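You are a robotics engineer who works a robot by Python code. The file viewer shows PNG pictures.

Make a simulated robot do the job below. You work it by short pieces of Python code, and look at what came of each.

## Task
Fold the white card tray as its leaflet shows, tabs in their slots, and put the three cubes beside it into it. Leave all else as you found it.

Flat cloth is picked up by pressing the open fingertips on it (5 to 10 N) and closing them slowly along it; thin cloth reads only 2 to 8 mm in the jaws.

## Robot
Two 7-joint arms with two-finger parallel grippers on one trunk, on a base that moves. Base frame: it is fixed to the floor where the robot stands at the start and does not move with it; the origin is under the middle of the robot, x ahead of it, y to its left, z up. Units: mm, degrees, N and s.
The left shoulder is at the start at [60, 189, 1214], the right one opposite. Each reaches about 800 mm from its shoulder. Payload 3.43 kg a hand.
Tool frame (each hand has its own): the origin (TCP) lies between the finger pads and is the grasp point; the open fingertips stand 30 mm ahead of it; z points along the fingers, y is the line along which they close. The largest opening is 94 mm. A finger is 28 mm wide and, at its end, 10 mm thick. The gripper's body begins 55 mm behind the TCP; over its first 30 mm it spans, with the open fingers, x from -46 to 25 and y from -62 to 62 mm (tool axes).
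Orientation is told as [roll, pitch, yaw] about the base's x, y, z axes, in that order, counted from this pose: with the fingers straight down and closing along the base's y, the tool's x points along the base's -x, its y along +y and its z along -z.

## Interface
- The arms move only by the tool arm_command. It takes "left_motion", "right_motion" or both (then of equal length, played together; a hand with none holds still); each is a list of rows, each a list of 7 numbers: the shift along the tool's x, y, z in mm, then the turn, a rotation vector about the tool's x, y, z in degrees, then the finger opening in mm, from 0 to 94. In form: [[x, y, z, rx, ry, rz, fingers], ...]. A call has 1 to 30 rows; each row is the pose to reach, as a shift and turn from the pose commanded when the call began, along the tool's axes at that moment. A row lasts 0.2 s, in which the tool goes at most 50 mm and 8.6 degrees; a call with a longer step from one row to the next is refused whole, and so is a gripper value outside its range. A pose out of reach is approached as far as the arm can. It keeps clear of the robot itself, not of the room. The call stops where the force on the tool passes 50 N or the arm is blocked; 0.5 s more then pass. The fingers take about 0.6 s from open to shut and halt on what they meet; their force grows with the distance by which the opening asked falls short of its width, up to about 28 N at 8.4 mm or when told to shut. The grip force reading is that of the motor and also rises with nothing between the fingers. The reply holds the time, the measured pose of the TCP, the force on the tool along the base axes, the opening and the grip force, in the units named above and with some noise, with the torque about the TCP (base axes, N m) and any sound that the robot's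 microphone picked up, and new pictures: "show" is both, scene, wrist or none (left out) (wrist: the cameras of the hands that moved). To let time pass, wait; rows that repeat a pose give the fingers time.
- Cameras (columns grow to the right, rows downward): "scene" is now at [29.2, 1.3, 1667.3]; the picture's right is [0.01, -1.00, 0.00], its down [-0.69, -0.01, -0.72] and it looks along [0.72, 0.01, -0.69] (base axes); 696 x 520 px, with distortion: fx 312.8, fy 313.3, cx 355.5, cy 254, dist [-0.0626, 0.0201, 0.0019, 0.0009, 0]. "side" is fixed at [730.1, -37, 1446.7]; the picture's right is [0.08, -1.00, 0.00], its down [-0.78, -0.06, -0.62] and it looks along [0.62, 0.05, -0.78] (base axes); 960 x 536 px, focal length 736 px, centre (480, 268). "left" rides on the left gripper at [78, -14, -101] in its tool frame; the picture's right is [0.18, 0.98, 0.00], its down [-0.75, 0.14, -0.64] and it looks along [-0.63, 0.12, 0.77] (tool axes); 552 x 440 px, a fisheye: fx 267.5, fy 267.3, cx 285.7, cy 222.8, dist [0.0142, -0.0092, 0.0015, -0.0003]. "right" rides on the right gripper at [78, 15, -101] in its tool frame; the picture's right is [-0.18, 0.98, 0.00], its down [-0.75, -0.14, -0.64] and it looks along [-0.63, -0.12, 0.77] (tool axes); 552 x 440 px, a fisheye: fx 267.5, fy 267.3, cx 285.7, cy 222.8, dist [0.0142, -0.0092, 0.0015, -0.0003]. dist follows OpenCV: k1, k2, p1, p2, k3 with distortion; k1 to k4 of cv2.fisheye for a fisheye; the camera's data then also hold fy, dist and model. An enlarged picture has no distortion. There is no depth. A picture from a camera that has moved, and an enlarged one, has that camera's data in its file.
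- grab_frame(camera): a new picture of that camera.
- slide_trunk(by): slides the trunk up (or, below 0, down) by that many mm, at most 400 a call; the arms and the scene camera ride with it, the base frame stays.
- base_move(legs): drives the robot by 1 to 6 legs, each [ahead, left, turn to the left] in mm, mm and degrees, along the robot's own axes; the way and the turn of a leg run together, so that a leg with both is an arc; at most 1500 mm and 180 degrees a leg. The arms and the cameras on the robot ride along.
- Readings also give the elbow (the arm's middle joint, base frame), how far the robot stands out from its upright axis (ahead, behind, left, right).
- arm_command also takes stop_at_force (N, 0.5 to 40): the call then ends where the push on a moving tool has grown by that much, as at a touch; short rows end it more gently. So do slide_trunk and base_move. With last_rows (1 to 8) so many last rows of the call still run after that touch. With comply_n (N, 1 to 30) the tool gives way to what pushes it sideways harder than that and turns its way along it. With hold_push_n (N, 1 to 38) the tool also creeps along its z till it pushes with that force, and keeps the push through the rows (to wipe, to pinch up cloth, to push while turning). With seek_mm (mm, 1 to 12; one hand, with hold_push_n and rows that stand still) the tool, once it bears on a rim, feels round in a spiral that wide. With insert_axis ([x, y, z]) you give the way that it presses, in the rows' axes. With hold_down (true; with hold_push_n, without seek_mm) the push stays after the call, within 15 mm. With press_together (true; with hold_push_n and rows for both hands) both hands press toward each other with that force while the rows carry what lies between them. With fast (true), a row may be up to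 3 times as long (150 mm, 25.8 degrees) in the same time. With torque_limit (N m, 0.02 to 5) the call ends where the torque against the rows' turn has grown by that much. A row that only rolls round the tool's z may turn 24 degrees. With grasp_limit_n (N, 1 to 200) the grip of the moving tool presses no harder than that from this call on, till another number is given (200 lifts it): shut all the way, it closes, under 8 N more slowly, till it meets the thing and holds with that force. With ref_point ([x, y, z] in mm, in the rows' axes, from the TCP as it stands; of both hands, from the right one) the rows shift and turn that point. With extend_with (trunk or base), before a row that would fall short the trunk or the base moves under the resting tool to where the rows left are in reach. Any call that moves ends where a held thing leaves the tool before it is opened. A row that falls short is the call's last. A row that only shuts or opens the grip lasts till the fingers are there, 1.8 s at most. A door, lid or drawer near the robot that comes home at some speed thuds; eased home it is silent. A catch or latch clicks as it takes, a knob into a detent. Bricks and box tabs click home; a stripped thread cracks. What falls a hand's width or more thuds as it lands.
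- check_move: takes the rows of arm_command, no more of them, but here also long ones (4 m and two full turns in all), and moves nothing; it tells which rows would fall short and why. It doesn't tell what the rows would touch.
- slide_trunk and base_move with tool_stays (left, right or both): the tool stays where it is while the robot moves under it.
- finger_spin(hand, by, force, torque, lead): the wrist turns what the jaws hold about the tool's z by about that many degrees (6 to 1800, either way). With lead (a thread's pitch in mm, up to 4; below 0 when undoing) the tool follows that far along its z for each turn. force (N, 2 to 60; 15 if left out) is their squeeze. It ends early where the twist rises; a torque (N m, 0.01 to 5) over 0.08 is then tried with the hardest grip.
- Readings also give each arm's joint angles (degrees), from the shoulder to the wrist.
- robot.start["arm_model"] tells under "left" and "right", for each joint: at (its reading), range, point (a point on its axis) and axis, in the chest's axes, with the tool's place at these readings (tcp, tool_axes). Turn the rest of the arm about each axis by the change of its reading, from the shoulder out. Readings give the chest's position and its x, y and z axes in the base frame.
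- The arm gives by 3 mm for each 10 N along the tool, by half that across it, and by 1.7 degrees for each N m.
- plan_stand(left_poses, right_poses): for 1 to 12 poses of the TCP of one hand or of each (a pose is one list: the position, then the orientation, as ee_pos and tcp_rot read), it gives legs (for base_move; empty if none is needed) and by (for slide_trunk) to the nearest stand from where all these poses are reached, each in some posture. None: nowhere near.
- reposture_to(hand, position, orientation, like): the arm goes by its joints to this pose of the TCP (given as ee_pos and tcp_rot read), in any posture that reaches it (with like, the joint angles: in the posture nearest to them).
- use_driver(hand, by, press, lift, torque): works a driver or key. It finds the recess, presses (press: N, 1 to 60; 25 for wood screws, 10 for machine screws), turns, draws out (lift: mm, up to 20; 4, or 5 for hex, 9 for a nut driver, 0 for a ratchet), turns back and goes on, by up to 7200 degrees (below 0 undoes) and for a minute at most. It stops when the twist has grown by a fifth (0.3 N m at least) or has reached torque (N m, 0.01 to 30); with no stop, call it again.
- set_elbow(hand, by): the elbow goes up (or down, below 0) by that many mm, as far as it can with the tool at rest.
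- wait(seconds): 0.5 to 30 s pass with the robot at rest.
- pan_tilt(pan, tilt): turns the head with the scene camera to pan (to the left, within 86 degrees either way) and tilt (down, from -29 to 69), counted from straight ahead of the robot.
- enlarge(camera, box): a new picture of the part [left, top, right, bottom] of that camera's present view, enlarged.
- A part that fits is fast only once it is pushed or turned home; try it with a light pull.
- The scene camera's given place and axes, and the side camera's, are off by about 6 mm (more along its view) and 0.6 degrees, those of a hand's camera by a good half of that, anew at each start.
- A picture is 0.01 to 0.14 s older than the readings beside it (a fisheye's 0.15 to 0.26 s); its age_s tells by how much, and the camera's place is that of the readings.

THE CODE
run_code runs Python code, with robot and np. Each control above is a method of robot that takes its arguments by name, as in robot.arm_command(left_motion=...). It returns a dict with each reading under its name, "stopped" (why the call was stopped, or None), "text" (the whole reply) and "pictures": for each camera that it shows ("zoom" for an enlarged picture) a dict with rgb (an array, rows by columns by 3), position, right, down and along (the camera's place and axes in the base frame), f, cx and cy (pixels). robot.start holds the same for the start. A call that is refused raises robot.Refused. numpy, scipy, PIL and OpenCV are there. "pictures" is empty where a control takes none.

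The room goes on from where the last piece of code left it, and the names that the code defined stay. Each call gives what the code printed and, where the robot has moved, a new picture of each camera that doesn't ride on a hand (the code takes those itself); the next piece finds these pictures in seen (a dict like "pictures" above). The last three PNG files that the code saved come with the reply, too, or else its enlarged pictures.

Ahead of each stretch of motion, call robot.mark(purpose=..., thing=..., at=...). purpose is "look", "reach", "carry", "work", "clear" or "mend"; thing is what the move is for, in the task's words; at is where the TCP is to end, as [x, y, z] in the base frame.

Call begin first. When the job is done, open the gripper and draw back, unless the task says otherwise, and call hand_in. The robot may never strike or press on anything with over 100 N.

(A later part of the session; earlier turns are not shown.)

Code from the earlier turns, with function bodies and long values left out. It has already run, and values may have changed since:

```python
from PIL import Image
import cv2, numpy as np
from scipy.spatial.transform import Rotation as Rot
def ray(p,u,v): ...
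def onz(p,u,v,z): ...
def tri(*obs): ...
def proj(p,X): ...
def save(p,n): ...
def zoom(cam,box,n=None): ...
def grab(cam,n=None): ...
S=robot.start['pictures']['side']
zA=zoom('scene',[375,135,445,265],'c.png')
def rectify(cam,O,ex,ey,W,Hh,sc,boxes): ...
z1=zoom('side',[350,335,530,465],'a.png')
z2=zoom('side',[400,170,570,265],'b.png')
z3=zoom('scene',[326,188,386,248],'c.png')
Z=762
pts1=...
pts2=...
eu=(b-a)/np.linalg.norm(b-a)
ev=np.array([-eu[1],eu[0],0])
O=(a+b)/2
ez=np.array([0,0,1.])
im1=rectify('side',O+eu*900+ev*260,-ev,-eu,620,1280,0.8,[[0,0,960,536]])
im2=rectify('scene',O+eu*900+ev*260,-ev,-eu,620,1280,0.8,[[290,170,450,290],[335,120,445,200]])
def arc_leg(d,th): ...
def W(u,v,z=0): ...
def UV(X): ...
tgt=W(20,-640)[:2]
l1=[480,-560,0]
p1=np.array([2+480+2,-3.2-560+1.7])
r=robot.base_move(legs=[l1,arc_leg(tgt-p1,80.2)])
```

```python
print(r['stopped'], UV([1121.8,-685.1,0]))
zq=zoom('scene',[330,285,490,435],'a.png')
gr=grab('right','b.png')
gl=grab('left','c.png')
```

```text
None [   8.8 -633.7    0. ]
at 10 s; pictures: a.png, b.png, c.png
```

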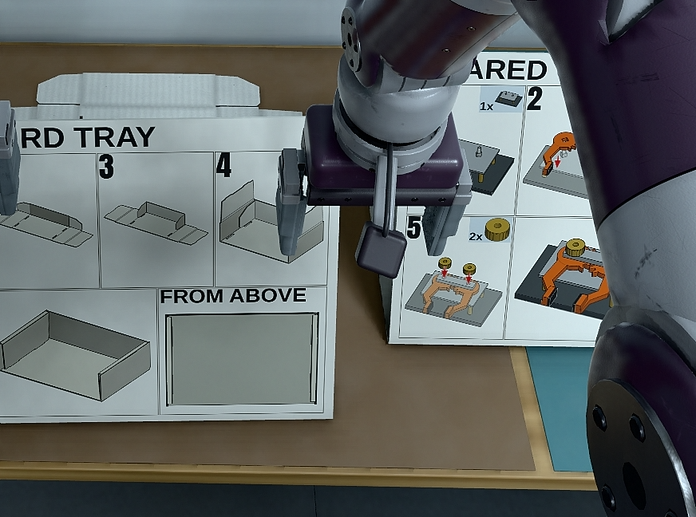

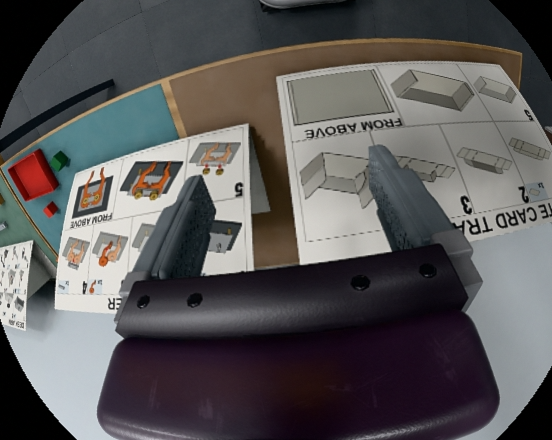

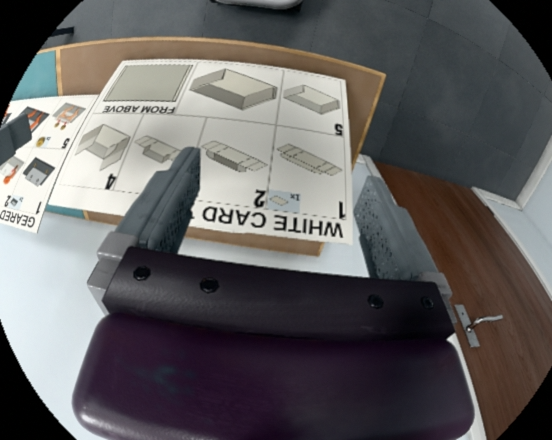

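```python
p=zoom('side',[540,190,700,420])
a=p['rgb'].astype(float)/255
Image.fromarray((np.clip(a,0,1)**0.55*255).astype(np.uint8)).save('a.png')
zoom('scene',[540,280,696,440],'b.png')
zoom('scene',[230,290,420,470],'c.png')
```

```text
at 10 s; pictures: a.png, b.png, c.png
```

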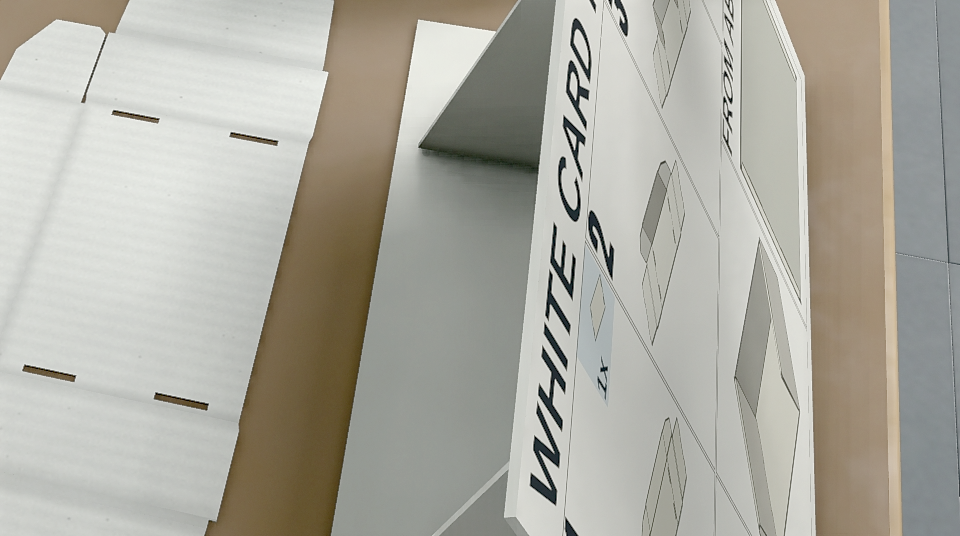

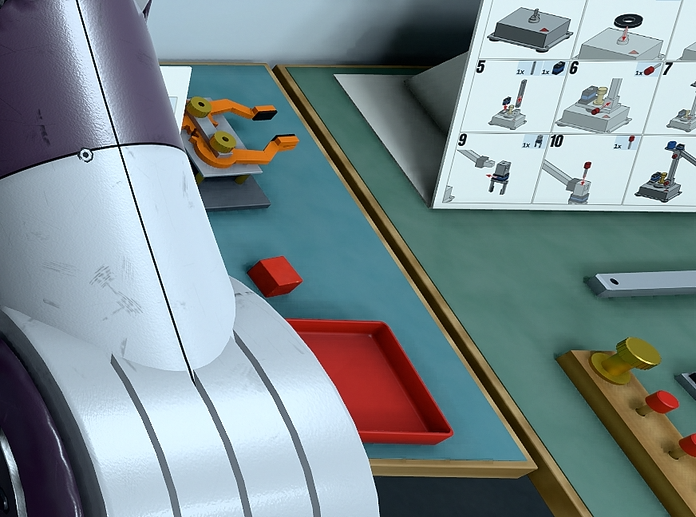

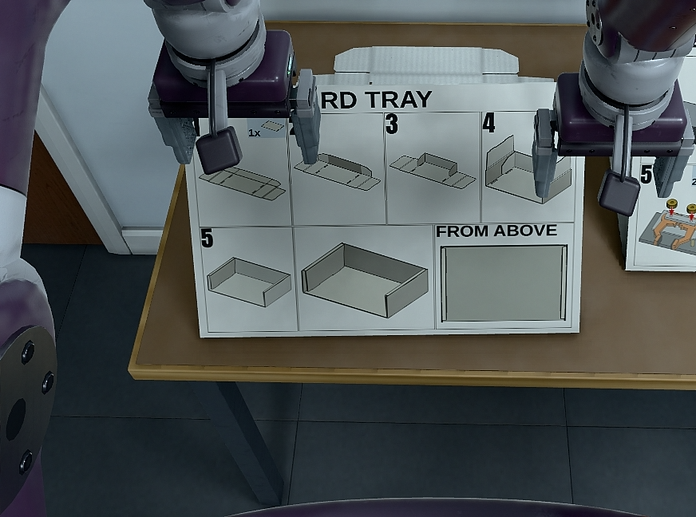

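```python
zc=zoom('scene',[230,290,420,470]); zl=p
print('bottom right',[ (UV(x),e) for x,e in [tri((zc,579,333),(zl,805,75),(zA,396,259))]])
print('bottom right2',[ (UV(x),e) for x,e in [tri((gr,277,75),(zl,805,75),(gl,122,60))]])
print('bottom left',[ (UV(x),e) for x,e in [tri((zc,200,337),(zA,399,490))]])
print('bottom left2',[ (UV(x),e) for x,e in [tri((gl,346,63),(zA,399,490),(gr,507,66))]])
print('top left',[ (UV(x),e) for x,e in [tri((gl,353,243),(zl,512,516))]])
print('table corner',[ (UV(x),e) for x,e in [tri((zc,129,372),(gl,387,74),(gr,522,53))]])
print('ear near',[ (UV(x),e) for x,e in [tri((zc,335,58),(z1,173,201),(z3,161,374))]])
print('ear far',[ (UV(x),e) for x,e in [tri((zc,519,59),(z2,216,160),(z3,260,91))]])
print('leaf2 bl',[ (UV(x),e) for x,e in [tri((zq,389,345),(gr,249,123))]])
zoom('right',[200,50,340,190],'a.png')
zoom('side',[570,150,690,260],'b.png')
zoom('side',[720,170,820,330],'c.png')
```

```text
bottom right [(array([ 158.1, -237. ,  792.8]), [2.0, 6.0, 5.3])]
bottom right2 [(array([ 150.2, -234.8,  811.4]), [1.0, 2.1, 2.9])]
bottom left [(array([-265.9, -250.2,  791.9]), [3.4, 3.4])]
bottom left2 [(array([-270.6, -255.5,  807.3]), [23.8, 11.7, 16.2])]
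top left [(array([-270.7,  -96.4, 1064.5]), [1.4, 1.4])]
table corner [(array([-342. , -281.4,  789.6]), [9.9, 3.0, 7.1])]
ear near [(array([-156. ,  140.5,  783.6]), [7.3, 6.1, 2.3])]
ear far [(array([108.9, 142.5, 784.1]), [4.9, 7.2, 4.1])]
leaf2 bl [(array([ 230.7, -136.7,  719.2]), [2.0, 2.0])]
at 10 s; pictures: a.png, b.png, c.png
```

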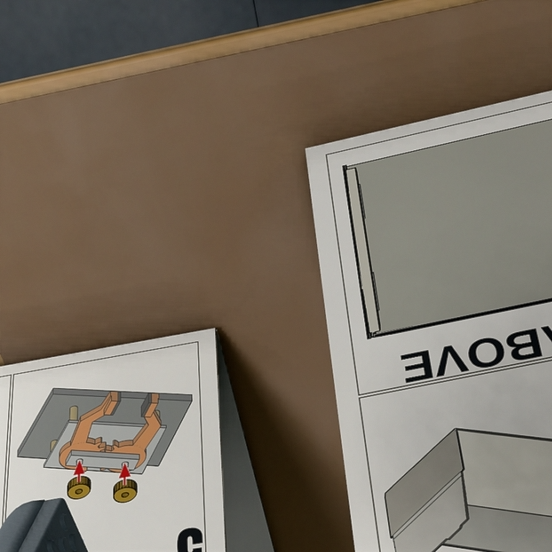

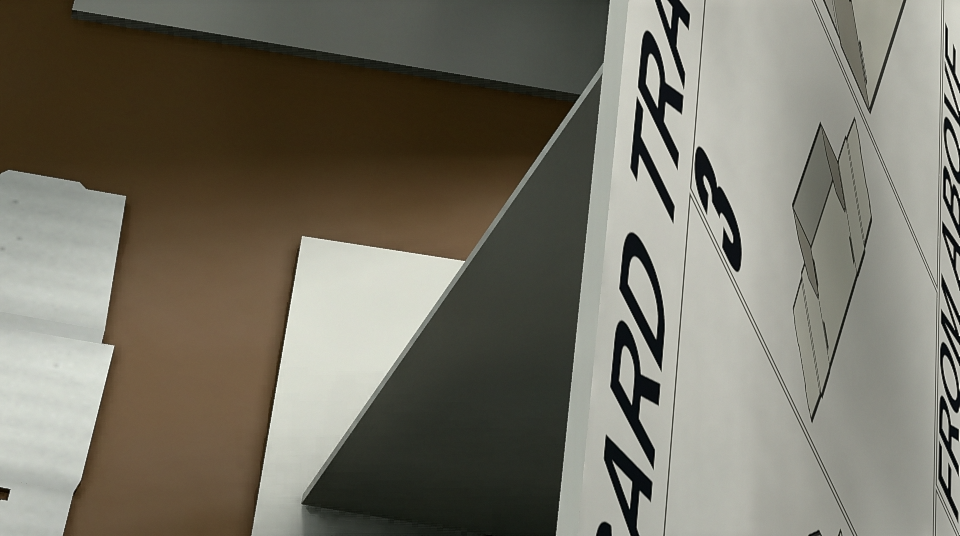

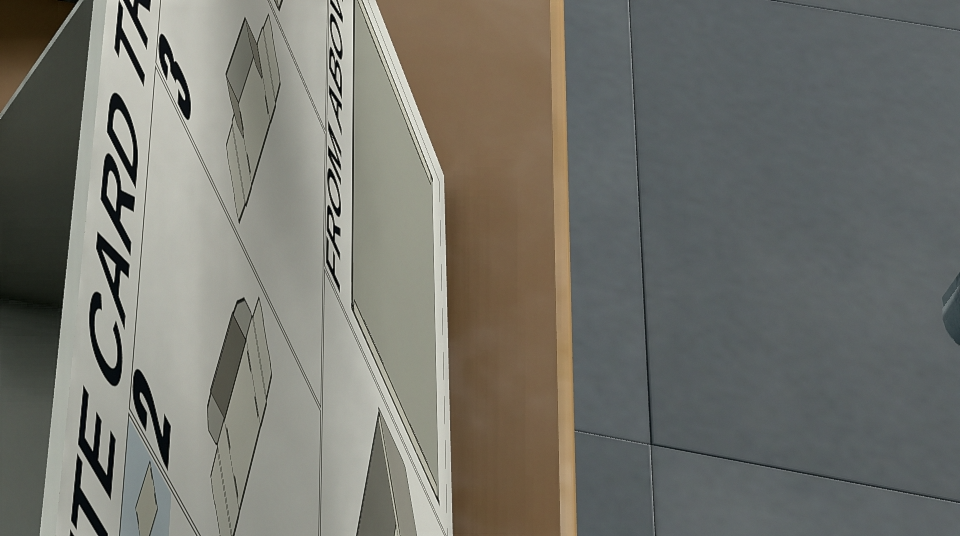

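```python
def setframe(Zc):
    global O,eu,ev,Z
    Z=Zc
    a=onz(z1,*pts1['floor nr'],Z);b=onz(z2,*pts2['floor fr'],Z)
    eu=(b-a)/np.linalg.norm(b-a);ev=np.array([-eu[1],eu[0],0]);O=(a+b)/2
setframe(787)
print(O,UV([1121.8,-685.1,0]))
robot.mark(purpose='reach',thing='white card tray',at=W(140,-90,1140).tolist())
r=robot.base_move(legs=[[135,25,-1.0]])
print(r['text'])
r=robot.pan_tilt(pan=0,tilt=62)
print(UV(list(r['robot x, y, heading'][:2])+[0]))
```

```text
[1200.7  -57.9  787. ] [  26.5 -631.6    0. ]
time_s: 12.4
left_ee_pos: [1026.8, -110.6, 1193.0]
left_tcp_rot: [0.0, 0.1, 80.4]
left_wrist_force: [-0.1, -0.1, 0.1]
left_torque: [0.05, -0.01, -0.02]
left_grip_width: 94.1
left_grasp_force: 0.0
left_joint angles: [-4.0, 21.5, 18.2, 109.1, 0.0, 31.3, 4.0]
left_elbow: [985.3, -278.6, 1610.4]
right_ee_pos: [1323.9, -163.8, 1141.7]
right_tcp_rot: [0.0, 0.2, 80.4]
right_wrist_force: [1.1, 0.6, -0.3]
right_torque: [-0.02, 0.02, 0.0]
right_grip_width: 93.9
right_grasp_force: 0.0
right_joint angles: [-8.1, 28.3, 20.6, 107.7, 0.0, 23.4, 8.1]
right_elbow: [1319.2, -304.3, 1581.2]
trunk travel left (down, up): [-936.0, 54.0]
robot x, y, heading: [1116.4, -550.8, 80.5]
stands out: [464.0, 260.0, 259.0, 263.0]
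chest position: [1118.2, -546.7, 1363.2]
chest axes: [[0.1676, 0.9859, -0.002], [-0.9859, 0.1676, -0.0001], [0.0002, 0.002, 1.0]]
head pan, tilt: [0.7, 43.9]
[  -1.1 -500.2    0. ]
at 14 s; pictures: scene, side
```

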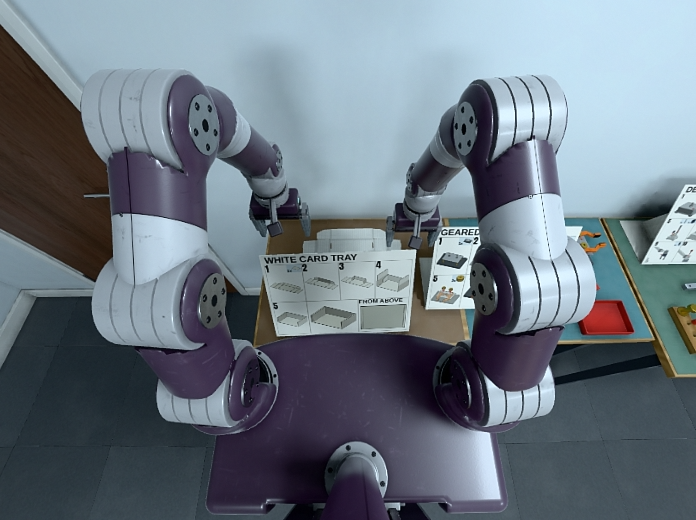

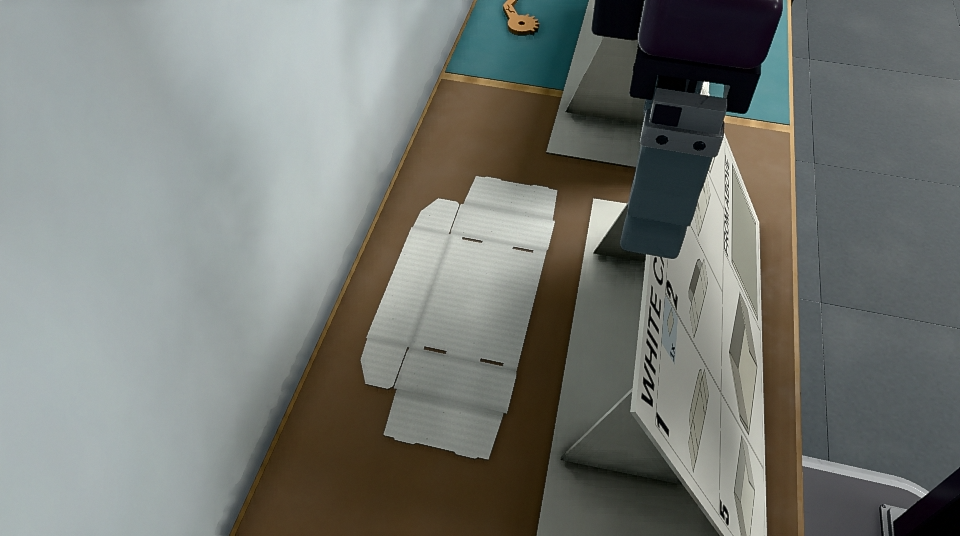

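```python
Sd=seen['side']; Cs=seen['scene']
for z in (200,300,400): print('column',z,UV(onz(Sd,884,508,z)),'base front earlier',UV(onz(Sd,790,470,z)))
for z in (600,787,1000): print('column edge',z,UV(onz(Sd,960,468,z)))
print('chest front',UV(onz(Cs,348,335,1263)),UV(Cs['position']))
for n,a in [('table l',(232,534)),('table l',(440,78)),('table r',(804,534)),('table r',(793,130)),('stand',(537,534)),('stand',(593,199)),('stand2',(547,152)),('sup n',(562,458)),('sup f',(594,253))]:
    print(n,UV(onz(S,*a,787)))
print('top r',UV(tri((Cs,416,249),(S,672,6))[0]),'top l',UV(tri((Cs,259,256),(S,634,412))[0]))
for p,pts in((z1,pts1),(z2,pts2)):
    print({k:tuple(np.round(UV(onz(p,*v,Z))[:2],1).tolist()) for k,v in pts.items()})
print(r['text'])
grab('right','a.png'); zoom('side',[840,440,960,536],'b.png'); zoom('side',[580,70,760,280],'c.png')
```

```text
column 200 [ 149.3 -618.3  200. ] base front earlier [ 180.8 -462.5  200. ]
column 300 [  99.8 -573.4  300. ] base front earlier [ 128.8 -430.1  300. ]
column 400 [  50.3 -528.4  400. ] base front earlier [  76.8 -397.6  400. ]
column edge 600 [  25.2 -531.8  600. ]
column edge 787 [ -83.6 -427.1  787. ]
column edge 1000 [-207.6 -307.8 1000. ]
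chest front [ -12.4 -362.  1263. ] [   0.  -488.5 1792.6]
table l [-306.4  209.9  787. ]
table l [363.8 209.6 787. ]
table r [-183.1 -283.3  787. ]
table r [ 371.1 -281.1  787. ]
stand [-240.6  -53.1  787. ]
stand [179.1 -39.8 787. ]
stand2 [248.6  31.2 787. ]
sup n [-164.6  -62.1  787. ]
sup f [ 93.5 -53.9 787. ]
top r [ 163.4  -83.7 1065.1] top l [-254.3  -99.7 1058.4]
{'floor nr': (-82.8, 0.0), 'floor nl': (-83.3, 115.5), 'wall nr': (-131.6, -1.1), 'wall nl': (-131.9, 116.2), 'strip nr': (-132.5, 2.4), 'strip nl': (-132.6, 113.3), 'flap nr': (-182.9, 5.3), 'flap nl': (-183.0, 110.0), 'slot1a': (-76.8, 100.5), 'slot1b': (-76.5, 76.1), 'slot1c': (-80.5, 100.4), 'slot2a': (-76.5, 39.4), 'slot2b': (-76.5, 15.0), 'slot2d': (-80.3, 14.7), 'ear root in': (-81.4, 117.7), 'ear root out': (-81.6, 162.2), 'back n': (-81.5, 163.3), 'ear1': (-108.5, 160.1), 'ear2': (-134.1, 145.7), 'ear3': (-134.0, 122.2), 'ear4': (-130.0, 117.8), 'tab1': (-183.2, 99.5), 'tab1b': (-185.1, 97.7), 'tab1c': (-185.1, 79.1), 'tab1d': (-183.3, 77.0)}
{'floor fr': (82.8, 0.0), 'floor fl': (82.4, 115.5), 'wall fr': (131.6, -0.7), 'wall fl': (131.3, 116.3), 'strip fr': (132.0, 2.2), 'strip fl': (131.8, 113.1), 'flap fr': (183.3, 5.7), 'flap fl': (182.7, 110.1), 'slot3a': (79.8, 100.6), 'slot3b': (80.0, 76.1), 'slot4a': (80.2, 39.5), 'slot4b': (80.2, 15.0), 'slot4d': (76.9, 15.0), 'ear root in': (81.0, 117.7), 'ear root out': (80.6, 162.2), 'back f': (80.5, 163.7), 'ear1': (108.1, 160.4), 'ear2': (133.7, 146.0), 'ear3': (133.9, 122.0), 'ear4': (129.9, 118.2)}
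time_s: 13.7
left_ee_pos: [1027.0, -110.3, 1192.8]
left_tcp_rot: [0.1, 0.0, 80.2]
left_wrist_force: [0.2, 0.7, 0.7]
left_torque: [-0.02, 0.0, 0.0]
left_grip_width: 94.1
left_grasp_force: 0.0
left_joint angles: [-4.0, 21.7, 18.1, 108.9, 0.0, 31.3, 4.0]
left_elbow: [987.4, -276.7, 1610.8]
right_ee_pos: [1324.0, -163.7, 1141.4]
right_tcp_rot: [0.0, 0.2, 80.4]
right_wrist_force: [0.8, 0.0, 0.0]
right_torque: [0.02, 0.01, 0.0]
right_grip_width: 93.9
right_grasp_force: 0.0
right_joint angles: [-8.1, 28.4, 20.5, 107.6, 0.0, 23.5, 8.1]
right_elbow: [1319.2, -304.3, 1581.2]
trunk travel left (down, up): [-936.0, 54.0]
robot x, y, heading: [1116.4, -551.0, 80.5]
stands out: [465.0, 260.0, 259.0, 263.0]
chest position: [1118.3, -547.0, 1363.1]
chest axes: [[0.1676, 0.9859, -0.0019], [-0.9859, 0.1676, -0.0001], [0.0002, 0.0019, 1.0]]
head pan, tilt: [0.0, 61.9]
at 14 s; pictures: a.png, b.png, c.png
```

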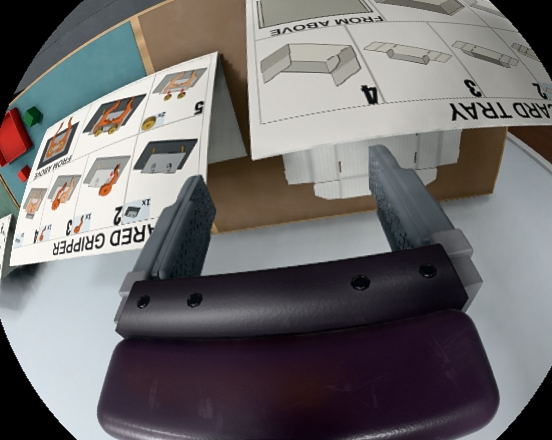

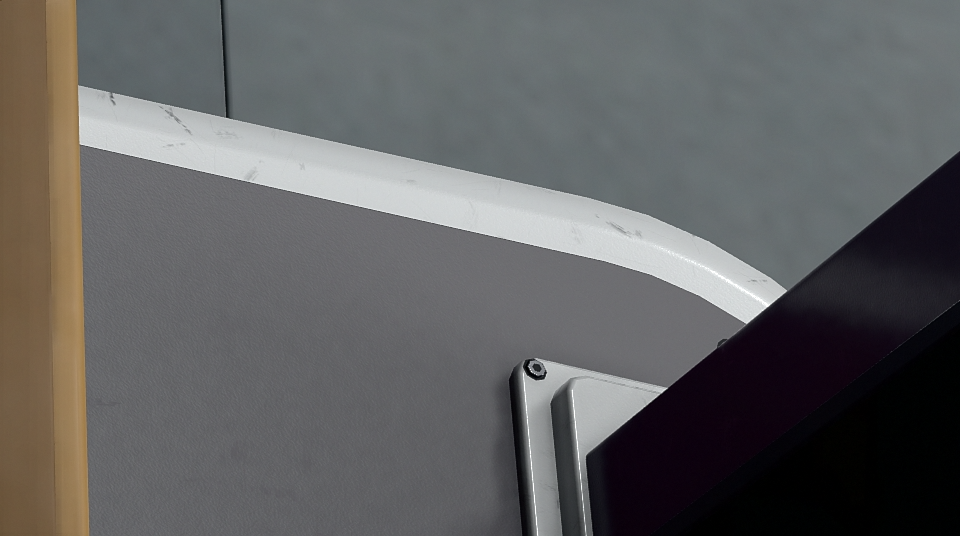

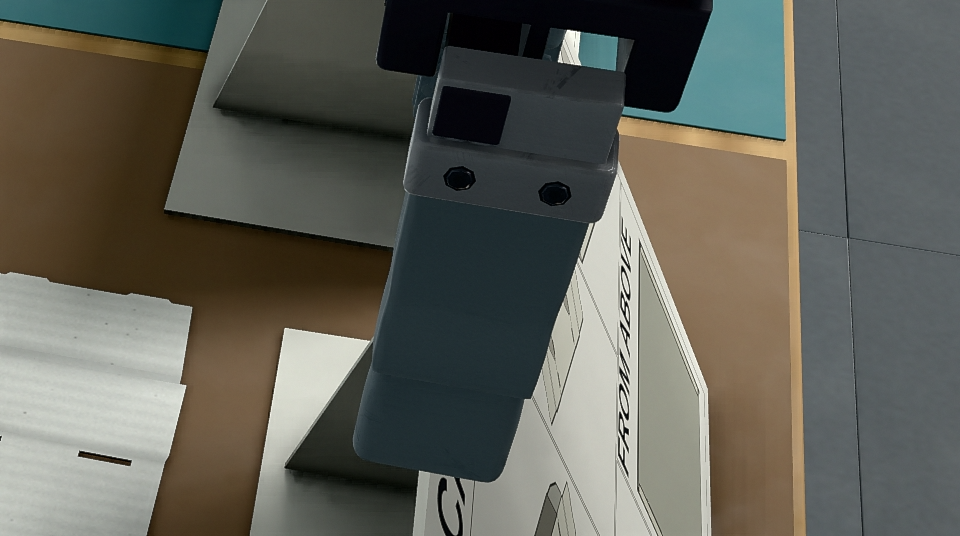

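```python
print('leg foot',UV(onz(zc,283,503,0)),UV(onz(zc,262,503,0)),'base edge',UV(onz(Sd,805,458,200)))
R0=np.diag([-1.,1,-1])
def Rm(rpy): return Rot.from_euler('xyz',rpy,degrees=True).as_matrix()@R0
def rpy(R): return Rot.from_matrix(R@R0).as_euler('xyz',degrees=True)
def ax(a,deg): return Rot.from_rotvec(np.array(a,float)/np.linalg.norm(a)*np.radians(deg)).as_matrix()
def ori(psi,lean_u=0,lean_v=0):
    # lean_u: top of the tool leans toward +u ; lean_v: toward +v
    hd=np.degrees(np.arctan2(ev[1],ev[0]))
    return ax(eu,-lean_v)@ax(ev,lean_u)@ax(ez,hd+psi)@R0
AM=robot.start['arm_model']
def fk(hand,q,st):
    m=AM[hand];R=np.eye(3);t=np.zeros(3);pts=[]
    for i in range(7):
        p=np.array(m['point'][i]);pts.append(R@p+t)
        Ri=ax(m['axis'][i],q[i]-m['at'][i]); t=t+R@(p-Ri@p); R=R@Ri
    pts.append(R@np.array(m['tcp'])+t)
    A=np.array(st['chest axes']).T
    return np.array(pts)@A.T+np.array(st['chest position']),A@R@np.array(m['tool_axes']).T
def brief(r):
    s='t=%.1f stop=%s chest z %.0f'%(r['time_s'],r['stopped'],r['chest position'][2])
    for h in('left','right'):
        R=Rm(r[h+'_tcp_rot']);p=np.array(r[h+'_ee_pos']);F=np.array(r[h+'_wrist_force'])
        s+='\n %s tip %s rot %s F(uvz) %s grip %.1f/%.1fN q %s'%(h,UV(p+30*R[:,2]),np.array(r[h+'_tcp_rot']),np.array([F@eu,F@ev,F[2]]),r[h+'_grip_width'],r[h+'_grasp_force'],np.round(r[h+'_joint angles']))
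    known=('time_s','left_','right_','trunk travel','robot x','stands out','chest','head pan')
    for l in r['text'].split('\n'):
        if not l.startswith(known) or 'mean' in l: s+='\n  > '+l
    print(s)
robot.mark(purpose='reach',thing='white card tray',at=W(140,80,1140).tolist())
st=robot.base_move(legs=[[165,0,0]])
brief(st)
print(UV(list(st['robot x, y, heading'][:2])+[0]))
gl=grab('left','a.png');gr=grab('right','b.png')
```

```text
leg foot [-254.  -249.1    0. ] [-290.8 -250.1    0. ] base edge [ 210.7 -488.9  200. ]
t=15.3 stop=None chest z 1363
 left tip [-162.5   78.6 1164.5] rot [ 0.1 -0.1 80.2] F(uvz) [0.2 0.6 0.7] grip 94.1/0.2N q [ -4.  21.  18. 109.   0.  31.   4.]
 right tip [ 138.8   75.9 1113.1] rot [ 0.  -0.1 80.4] F(uvz) [-0.4  0.   0.4] grip 93.9/0.0N q [ -8.  28.  21. 108.   0.  23.   8.]
[  -1.  -335.8    0. ]
at 15 s; pictures: scene, side, a.png, b.png
```

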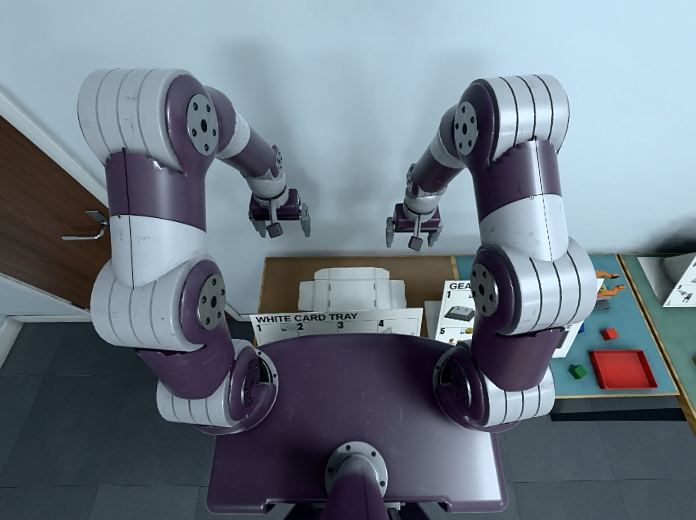

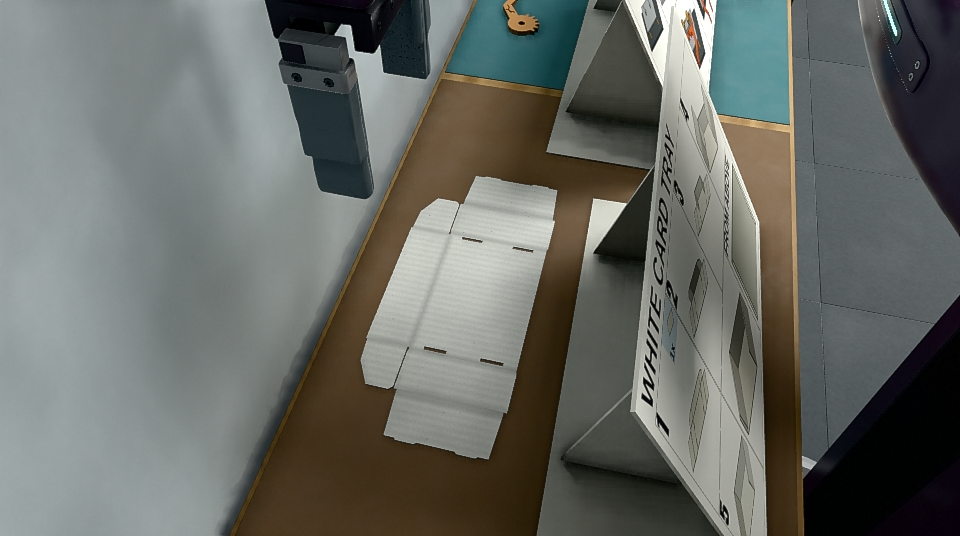

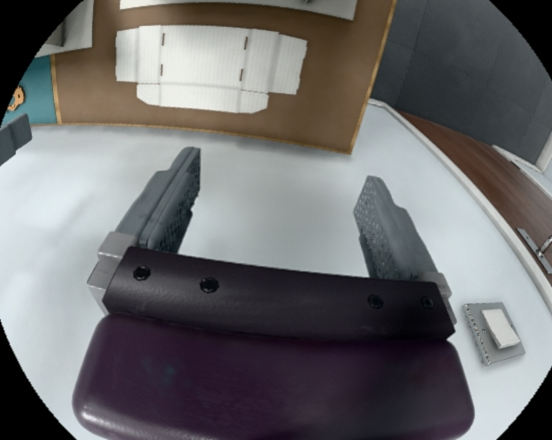

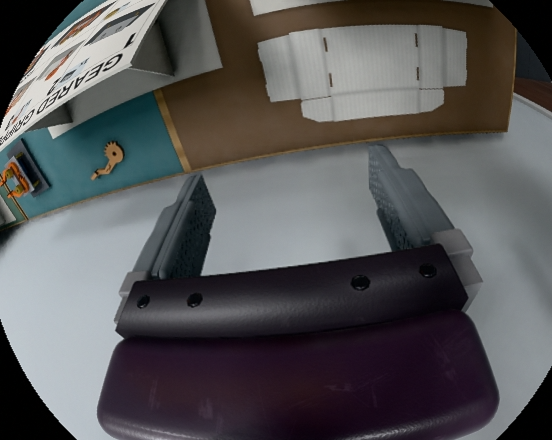

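```python
kl=zoom('left',[100,0,320,130],'a.png');kr=zoom('right',[245,0,480,135],'b.png');kc=zoom('scene',[290,245,415,325],'c.png')
```

```text
at 15 s; pictures: a.png, b.png, c.png
```

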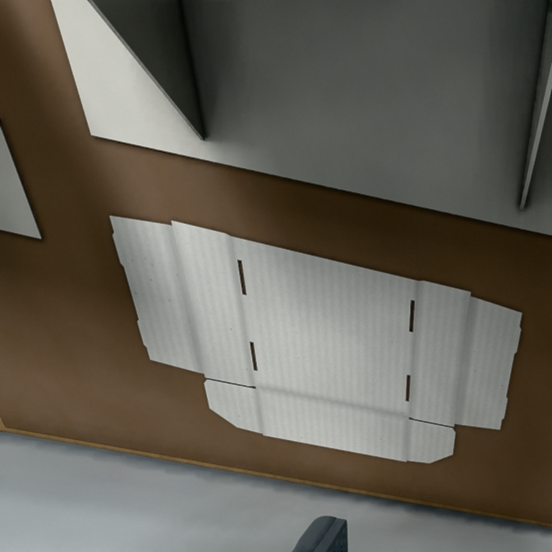

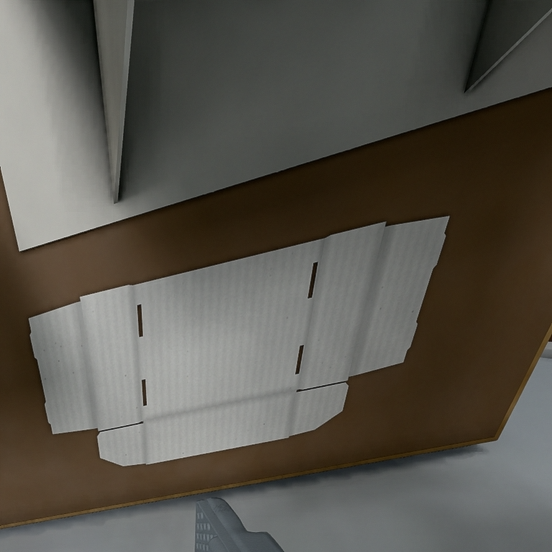

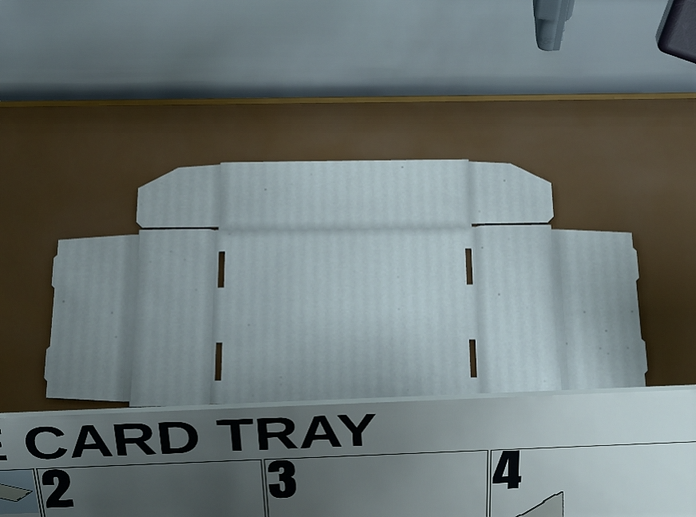

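```python
obs={'flap nr':[(kl,522,313),(kr,450,216),(kc,47,397),(z1,680,513)],
'flap nl':[(kl,500,429),(kr,404,362),(kc,58,240),(z1,247,411)],
'flap fl':[(kl,149,359),(kr,53,434),(kc,632,233),(z2,430,35)],
'ear n':[(kl,453,454),(kr,343,410),(kc,138,188),(z1,173,201)],
'ear f':[(kl,210,409),(kr,101,459),(kc,552,183),(z2,216,160)]}
for k,o in obs.items():
    x,e=tri(*o); x2,e2=tri(*o[:2]); print(k,UV(x),e,UV(x2),e2,[UV(onz(*a,783))[:2] for a in o])
from scipy.spatial.transform import Slerp
from scipy.interpolate import PchipInterpolator
def cur(h): return np.array(st[h+'_ee_pos'],float),Rm(st[h+'_tcp_rot'])
def tipP(u,v,z,R,y=0,x=0):
    # TCP so that the point (x,y,30) of the tool is at (u,v,z)
    return W(u,v,z)-R@np.array([x,y,30.])
G={'left':94.,'right':94.}
def path(h,wps,n=None,vmax=40,amax=7.5,ease=True):
    p0,Ra=cur(h)
    P=[p0]+[w[0] for w in wps];Rs=[Ra]+[w[1] for w in wps];g=[G[h]]+[w[2] for w in wps]
    seg=[max(np.linalg.norm(P[i+1]-P[i])/vmax,np.degrees(Rot.from_matrix(Rs[i].T@Rs[i+1]).magnitude())/amax,abs(g[i+1]-g[i])/(0.75*vmax),1e-3) for i in range(len(wps))]
    s=np.concatenate([[0],np.cumsum(seg)])
    if n is None: return int(np.ceil(s[-1]*(1.25 if ease else 1)))+1
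    t=np.arange(1,n+1)/n
    if ease: t=t-0.25*np.sin(2*np.pi*t)/(2*np.pi)
    t=np.clip(t*s[-1],0,s[-1])
    pp=PchipInterpolator(s,np.array([UV(x) for x in P]))(t); rr=Slerp(s,Rot.from_matrix(np.array(Rs)))(t).as_matrix(); gg=PchipInterpolator(s,g)(t)
    return [list(Ra.T@(W(*p)-p0))+list(np.degrees(Rot.from_matrix(Ra.T@R).as_rotvec()))+[float(np.clip(a,0,94))] for p,R,a in zip(pp,rr,gg)]
def plan(left=None,right=None,vmax=40,amax=7.5,hold=0,n=None,ease=True):
    hs={h:w for h,w in(('left',left),('right',right)) if w}
    if n is None: n=max(path(h,w,None,vmax,amax,ease) for h,w in hs.items())
    n=min(n,30-hold)
    out={}
    for h,w in hs.items():
        rows=path(h,w,n,vmax,amax,ease); rows+= [rows[-1]]*hold
        out[h+'_motion']=[[float(x) for x in r] for r in rows]
    return out
def run(m,quiet=False,**kw):
    global st
    st=robot.arm_command(**m,**kw)
    for h in G:
        if h+'_motion' in m: G[h]=m[h+'_motion'][-1][6]
    if not quiet: brief(st)
    return st
def go(left=None,right=None,vmax=40,amax=7.5,hold=0,n=None,ease=True,**kw):
    return run(plan(left,right,vmax,amax,hold,n,ease),**kw)
def rel(h,steps,**kw):
    # steps: (du,dv,dz,grip) from the commanded pose
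    p0,Ra=cur(h)
    return run({h+'_motion':[[float(x) for x in Ra.T@(eu*s[0]+ev*s[1]+ez*s[2])]+[0.,0.,0.,float(s[3])] for s in steps]},**kw)
RL=ori(-90);RR=ori(90,0,2)
for dz in (0,80):
    m=plan(left=[(tipP(-70,58,815+dz,RL),RL,80)],right=[(tipP(55,122,830+dz,RR),RR,94)])
    print(dz,len(m['left_motion']),robot.check_move(**m)['text'])
```

```text
flap nr [-188.1    1.2  796.6] [3.1, 3.5, 7.5, 3.3] [-185.2    3.1  805.9] [0.2, 0.2] [array([-187. ,    3.5]), array([-201.4,    3.1]), array([-190.7,   -2.3]), array([-181.2,    5.6])]
flap nl [-188.7  103.2  797.8] [3.6, 2.8, 8.7, 4.0] [-185.5  103.6  806.2] [0.4, 0.4] [array([-187.3,  108.9]), array([-202. ,  108.8]), array([-192.4,  100.1]), array([-181.2,  111. ])]
flap fl [169.1 103.6 801.5] [5.1, 1.3, 7.0, 2.8] [167.2 103.2 812.3] [1.2, 1.2] [array([186.5, 110.7]), array([170., 109.]), array([169.8, 104.3]), array([186.6, 111.1])]
ear n [-140.8  138.2  798.4] [4.0, 2.1, 8.5, 3.9] [-138.4  138.2  806. ] [0.9, 0.9] [array([-137.9,  145.6]), array([-152.1,  144.5]), array([-144.1,  136.1]), array([-132.1,  146.9])]
ear f [120.8 139.2 801.2] [4.8, 2.1, 7.9, 2.4] [119.8 139.1 810.4] [1.0, 1.0] [array([135.2, 148. ]), array([119.5, 146.9]), array([121.1, 139.1]), array([137.4, 147.2])]
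0 17 every row is in reach
80 17 every row is in reach
at 15 s; pictures: scene, side
```

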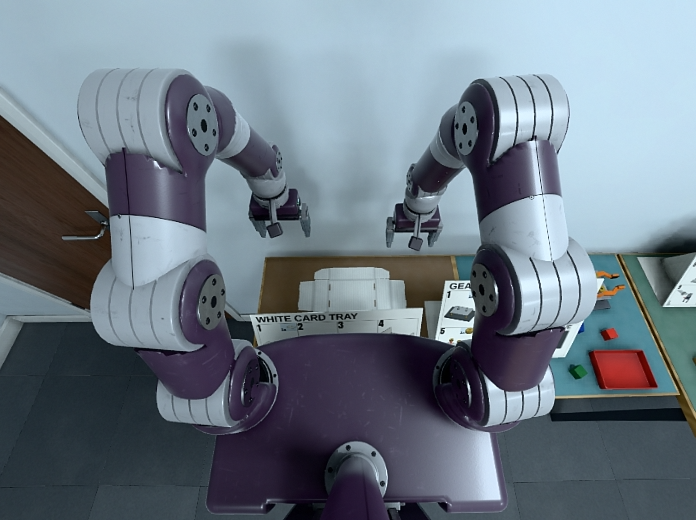

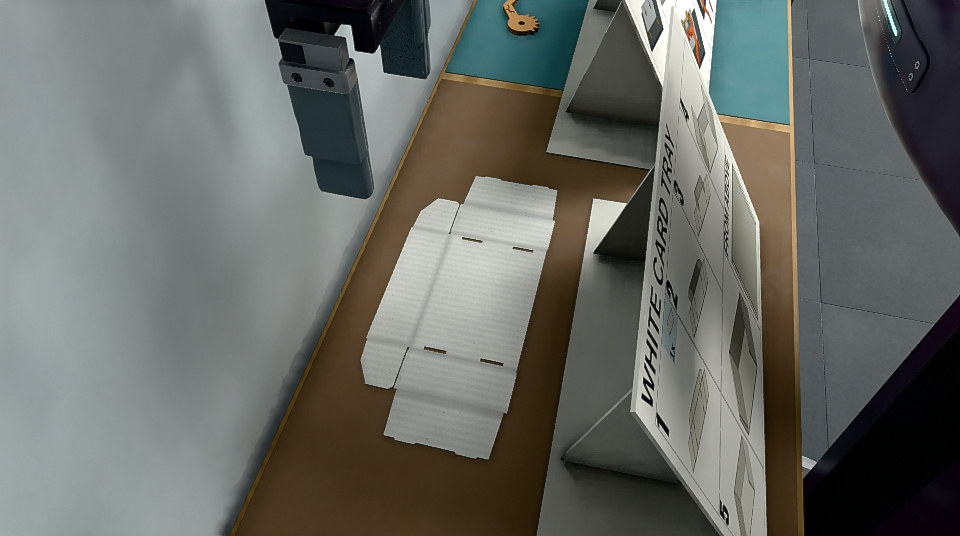

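```python
robot.mark(purpose='reach',thing='white card tray',at=tipP(-78,52,800,RL).tolist())
go(left=[(tipP(-110,60,980,ori(-60)),ori(-60),85),(tipP(-78,52,835,RL),RL,76)],right=[(tipP(95,100,970,ori(60)),ori(60),94),(tipP(50,114,850,RR),RR,94)])
gl=grab('left','a.png');gr=grab('right','b.png')
for h in G:
    P,R=fk(h,st[h+'_joint angles'],st); print(h,np.array([UV(p) for p in P]))
```

```text
t=20.0 stop=None chest z 1363
 left tip [-78.1  56.1 834.6] rot [-0.4 -0.2 -9.1] F(uvz) [ 0.2 -0.1  0.9] grip 75.4/0.0N q [-18.  73.  31.  73.   6.   3. -78.]
 right tip [ 50.2 114.9 847.8] rot [  2.2   0.2 170.5] F(uvz) [-0.   0.3 -0.1] grip 93.9/0.0N q [-20.  80.  19.  64.   2.  19. -72.]
  > left joints allow a turn about the tool's z of: [100.0, -360.0]
  > right joints allow a turn about the tool's z of: [240.0, -100.0]
left [[-188.  -274.9 1263.7]
 [-188.1 -274.9 1363.7]
 [-140.5 -130.8 1410.3]
 [ -94.6    8.1 1339.5]
 [ -82.2   45.5 1255. ]
 [ -79.    55.2 1071.4]
 [ -78.6   54.9 1001.4]
 [ -77.8   54.5  866.4]]
right [[ 189.6 -275.4 1263.7]
 [ 189.6 -275.4 1363.7]
 [ 137.7 -127.9 1391.3]
 [  87.2   15.1 1332.6]
 [  67.6   70.7 1260.3]
 [  49.3  122.5 1084.8]
 [  49.5  120.  1014.9]
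 [  49.8  115.2  879.9]]
at 20 s; pictures: scene, side, a.png, b.png
```

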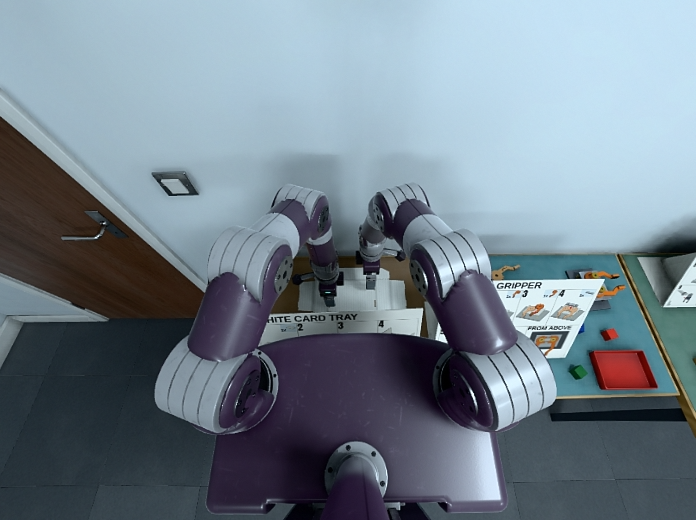

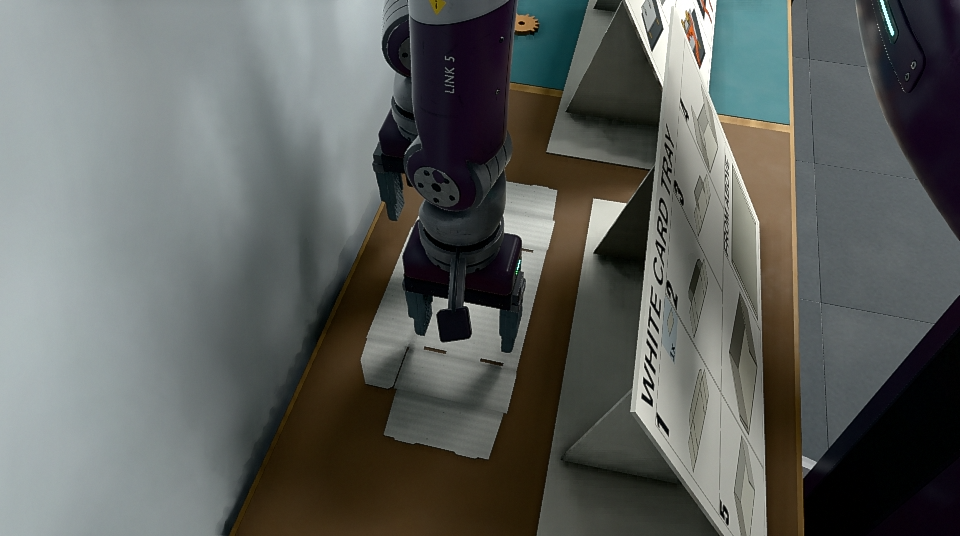

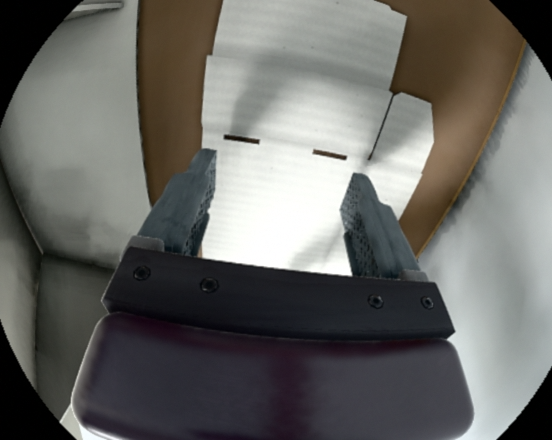

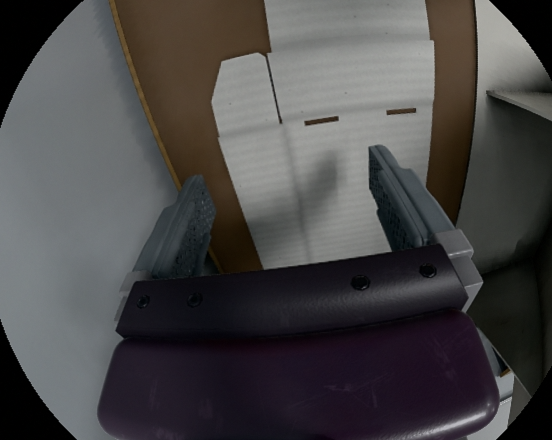

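```python
def gam(p,g=0.6): return (np.clip(p['rgb']/255.,0,1)**g*255).astype(np.uint8)
def hs(ims,n): 
    h=max(i.shape[0] for i in ims)
    Image.fromarray(np.hstack([np.pad(i,((0,h-i.shape[0]),(0,0),(0,0))) for i in ims])).save(n)
hs([gam(zoom('left',[0,60,130,340])),gam(zoom('right',[440,20,552,300]),0.5)],'a.png')
kl2=zoom('left',[170,0,450,240],'b.png');kr2=zoom('right',[170,10,450,250],'c.png')
```

```text
at 20 s; pictures: a.png, b.png, c.png
```

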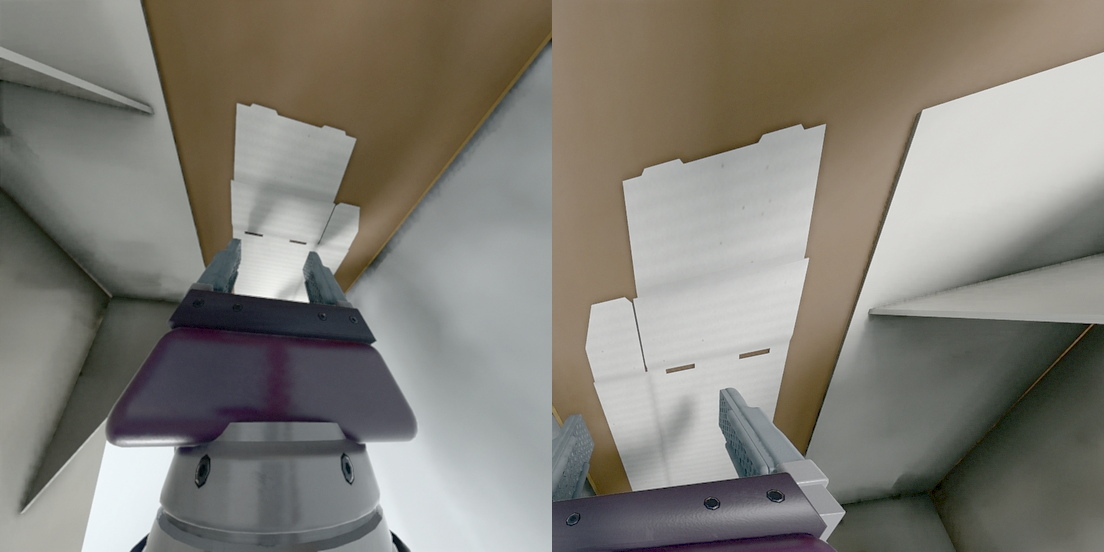

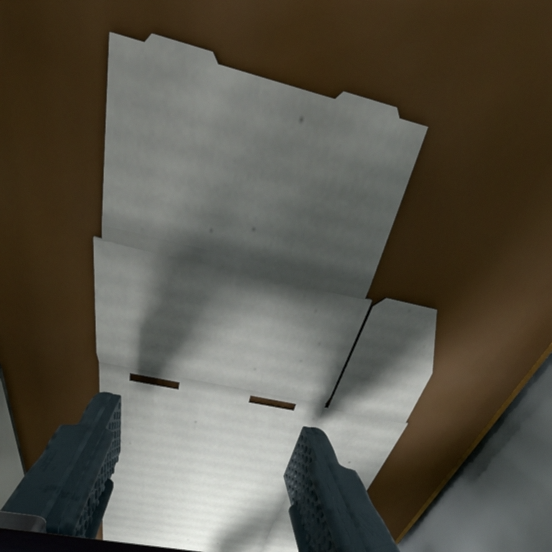

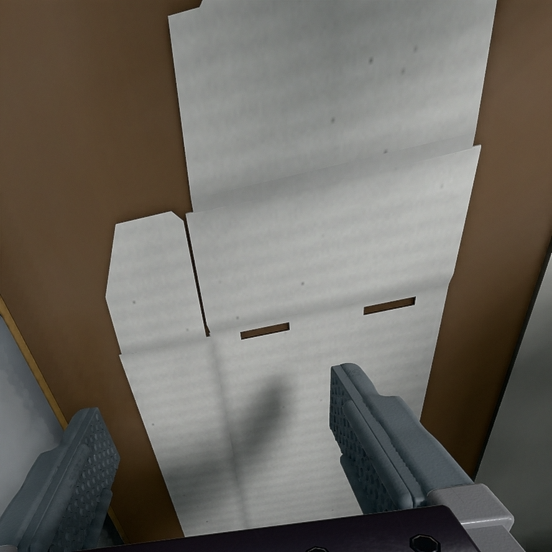

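```python
hs([gam(zoom('right',[470,0,552,120]),0.5),gam(zoom('right',[400,0,552,440]),0.5)],'a.png')
hs([gam(zoom('left',[0,0,110,110]),0.5),gam(zoom('right',[0,0,552,200]),0.5)],'b.png')
for k,o in {'flap nr':[(kl,522,313),(kl2,109,32)],'flap nl':[(kl,500,429),(kl2,428,127)],'ear n':[(kl,453,454),(kl2,437,311)],'wall nr':[(kl,471,292),(kl2,93,236)],
 'flap fl':[(kr,53,434),(kr2,168,16)],'ear f':[(kr,101,459),(kr2,116,224)],'wall fr':[(kr,80,297),(kr2,481,145)]}.items():
    x,e=tri(*o);print(k,UV(x),e)
```

```text
flap nr [-185.8    3.6  805.3] [0.6, 0.6]
flap nl [-185.4  102.9  810.7] [0.3, 0.3]
ear n [-138.7  139.   806.9] [0.4, 0.4]
wall nr [-136.1   -2.9  801.9] [0.6, 0.6]
flap fl [169.5 106.3 795.7] [0.8, 0.8]
ear f [119.9 143.6 793. ] [0.3, 0.3]
wall fr [118.4  -3.6 798.3] [0.0, 0.0]
at 20 s; pictures: a.png, b.png
```

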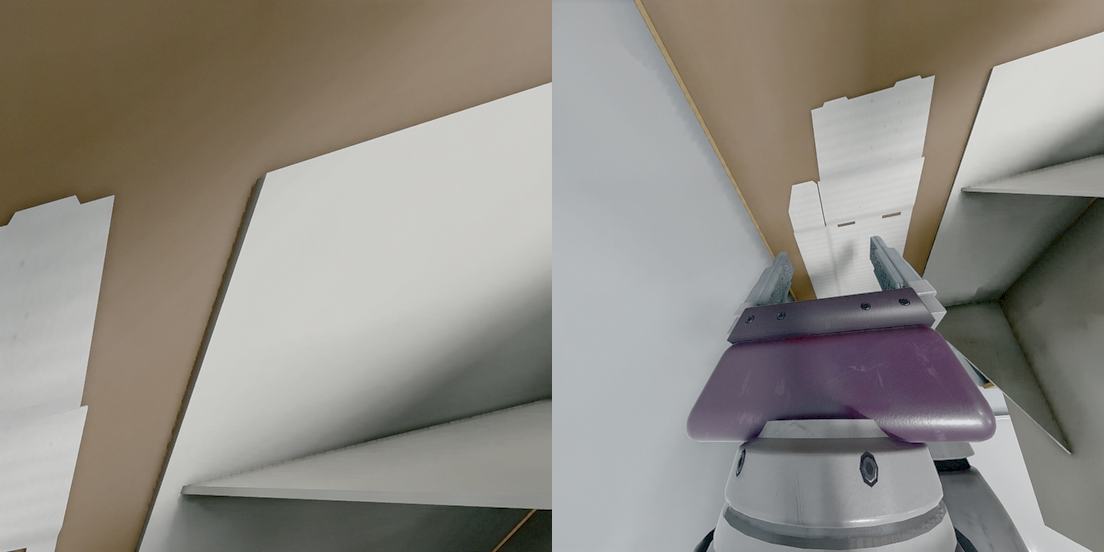

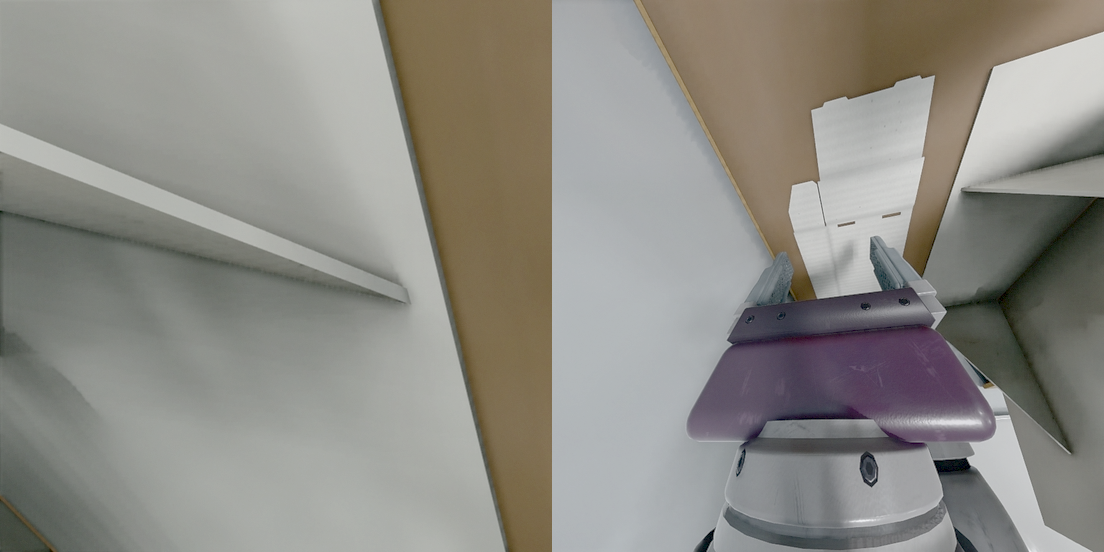

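```python
robot.mark(purpose='look',thing='three cubes',at=list(map(float,st['right_ee_pos'])))
r=robot.pan_tilt(pan=-86,tilt=35); hr=r['pictures']['scene']; save(hr,'a.png')
hr1=zoom('scene',[170,90,420,280],'b.png')
hr2=zoom('scene',[420,30,696,330],'c.png')
```

```text
at 22 s; pictures: scene, side, a.png, b.png, c.png
```

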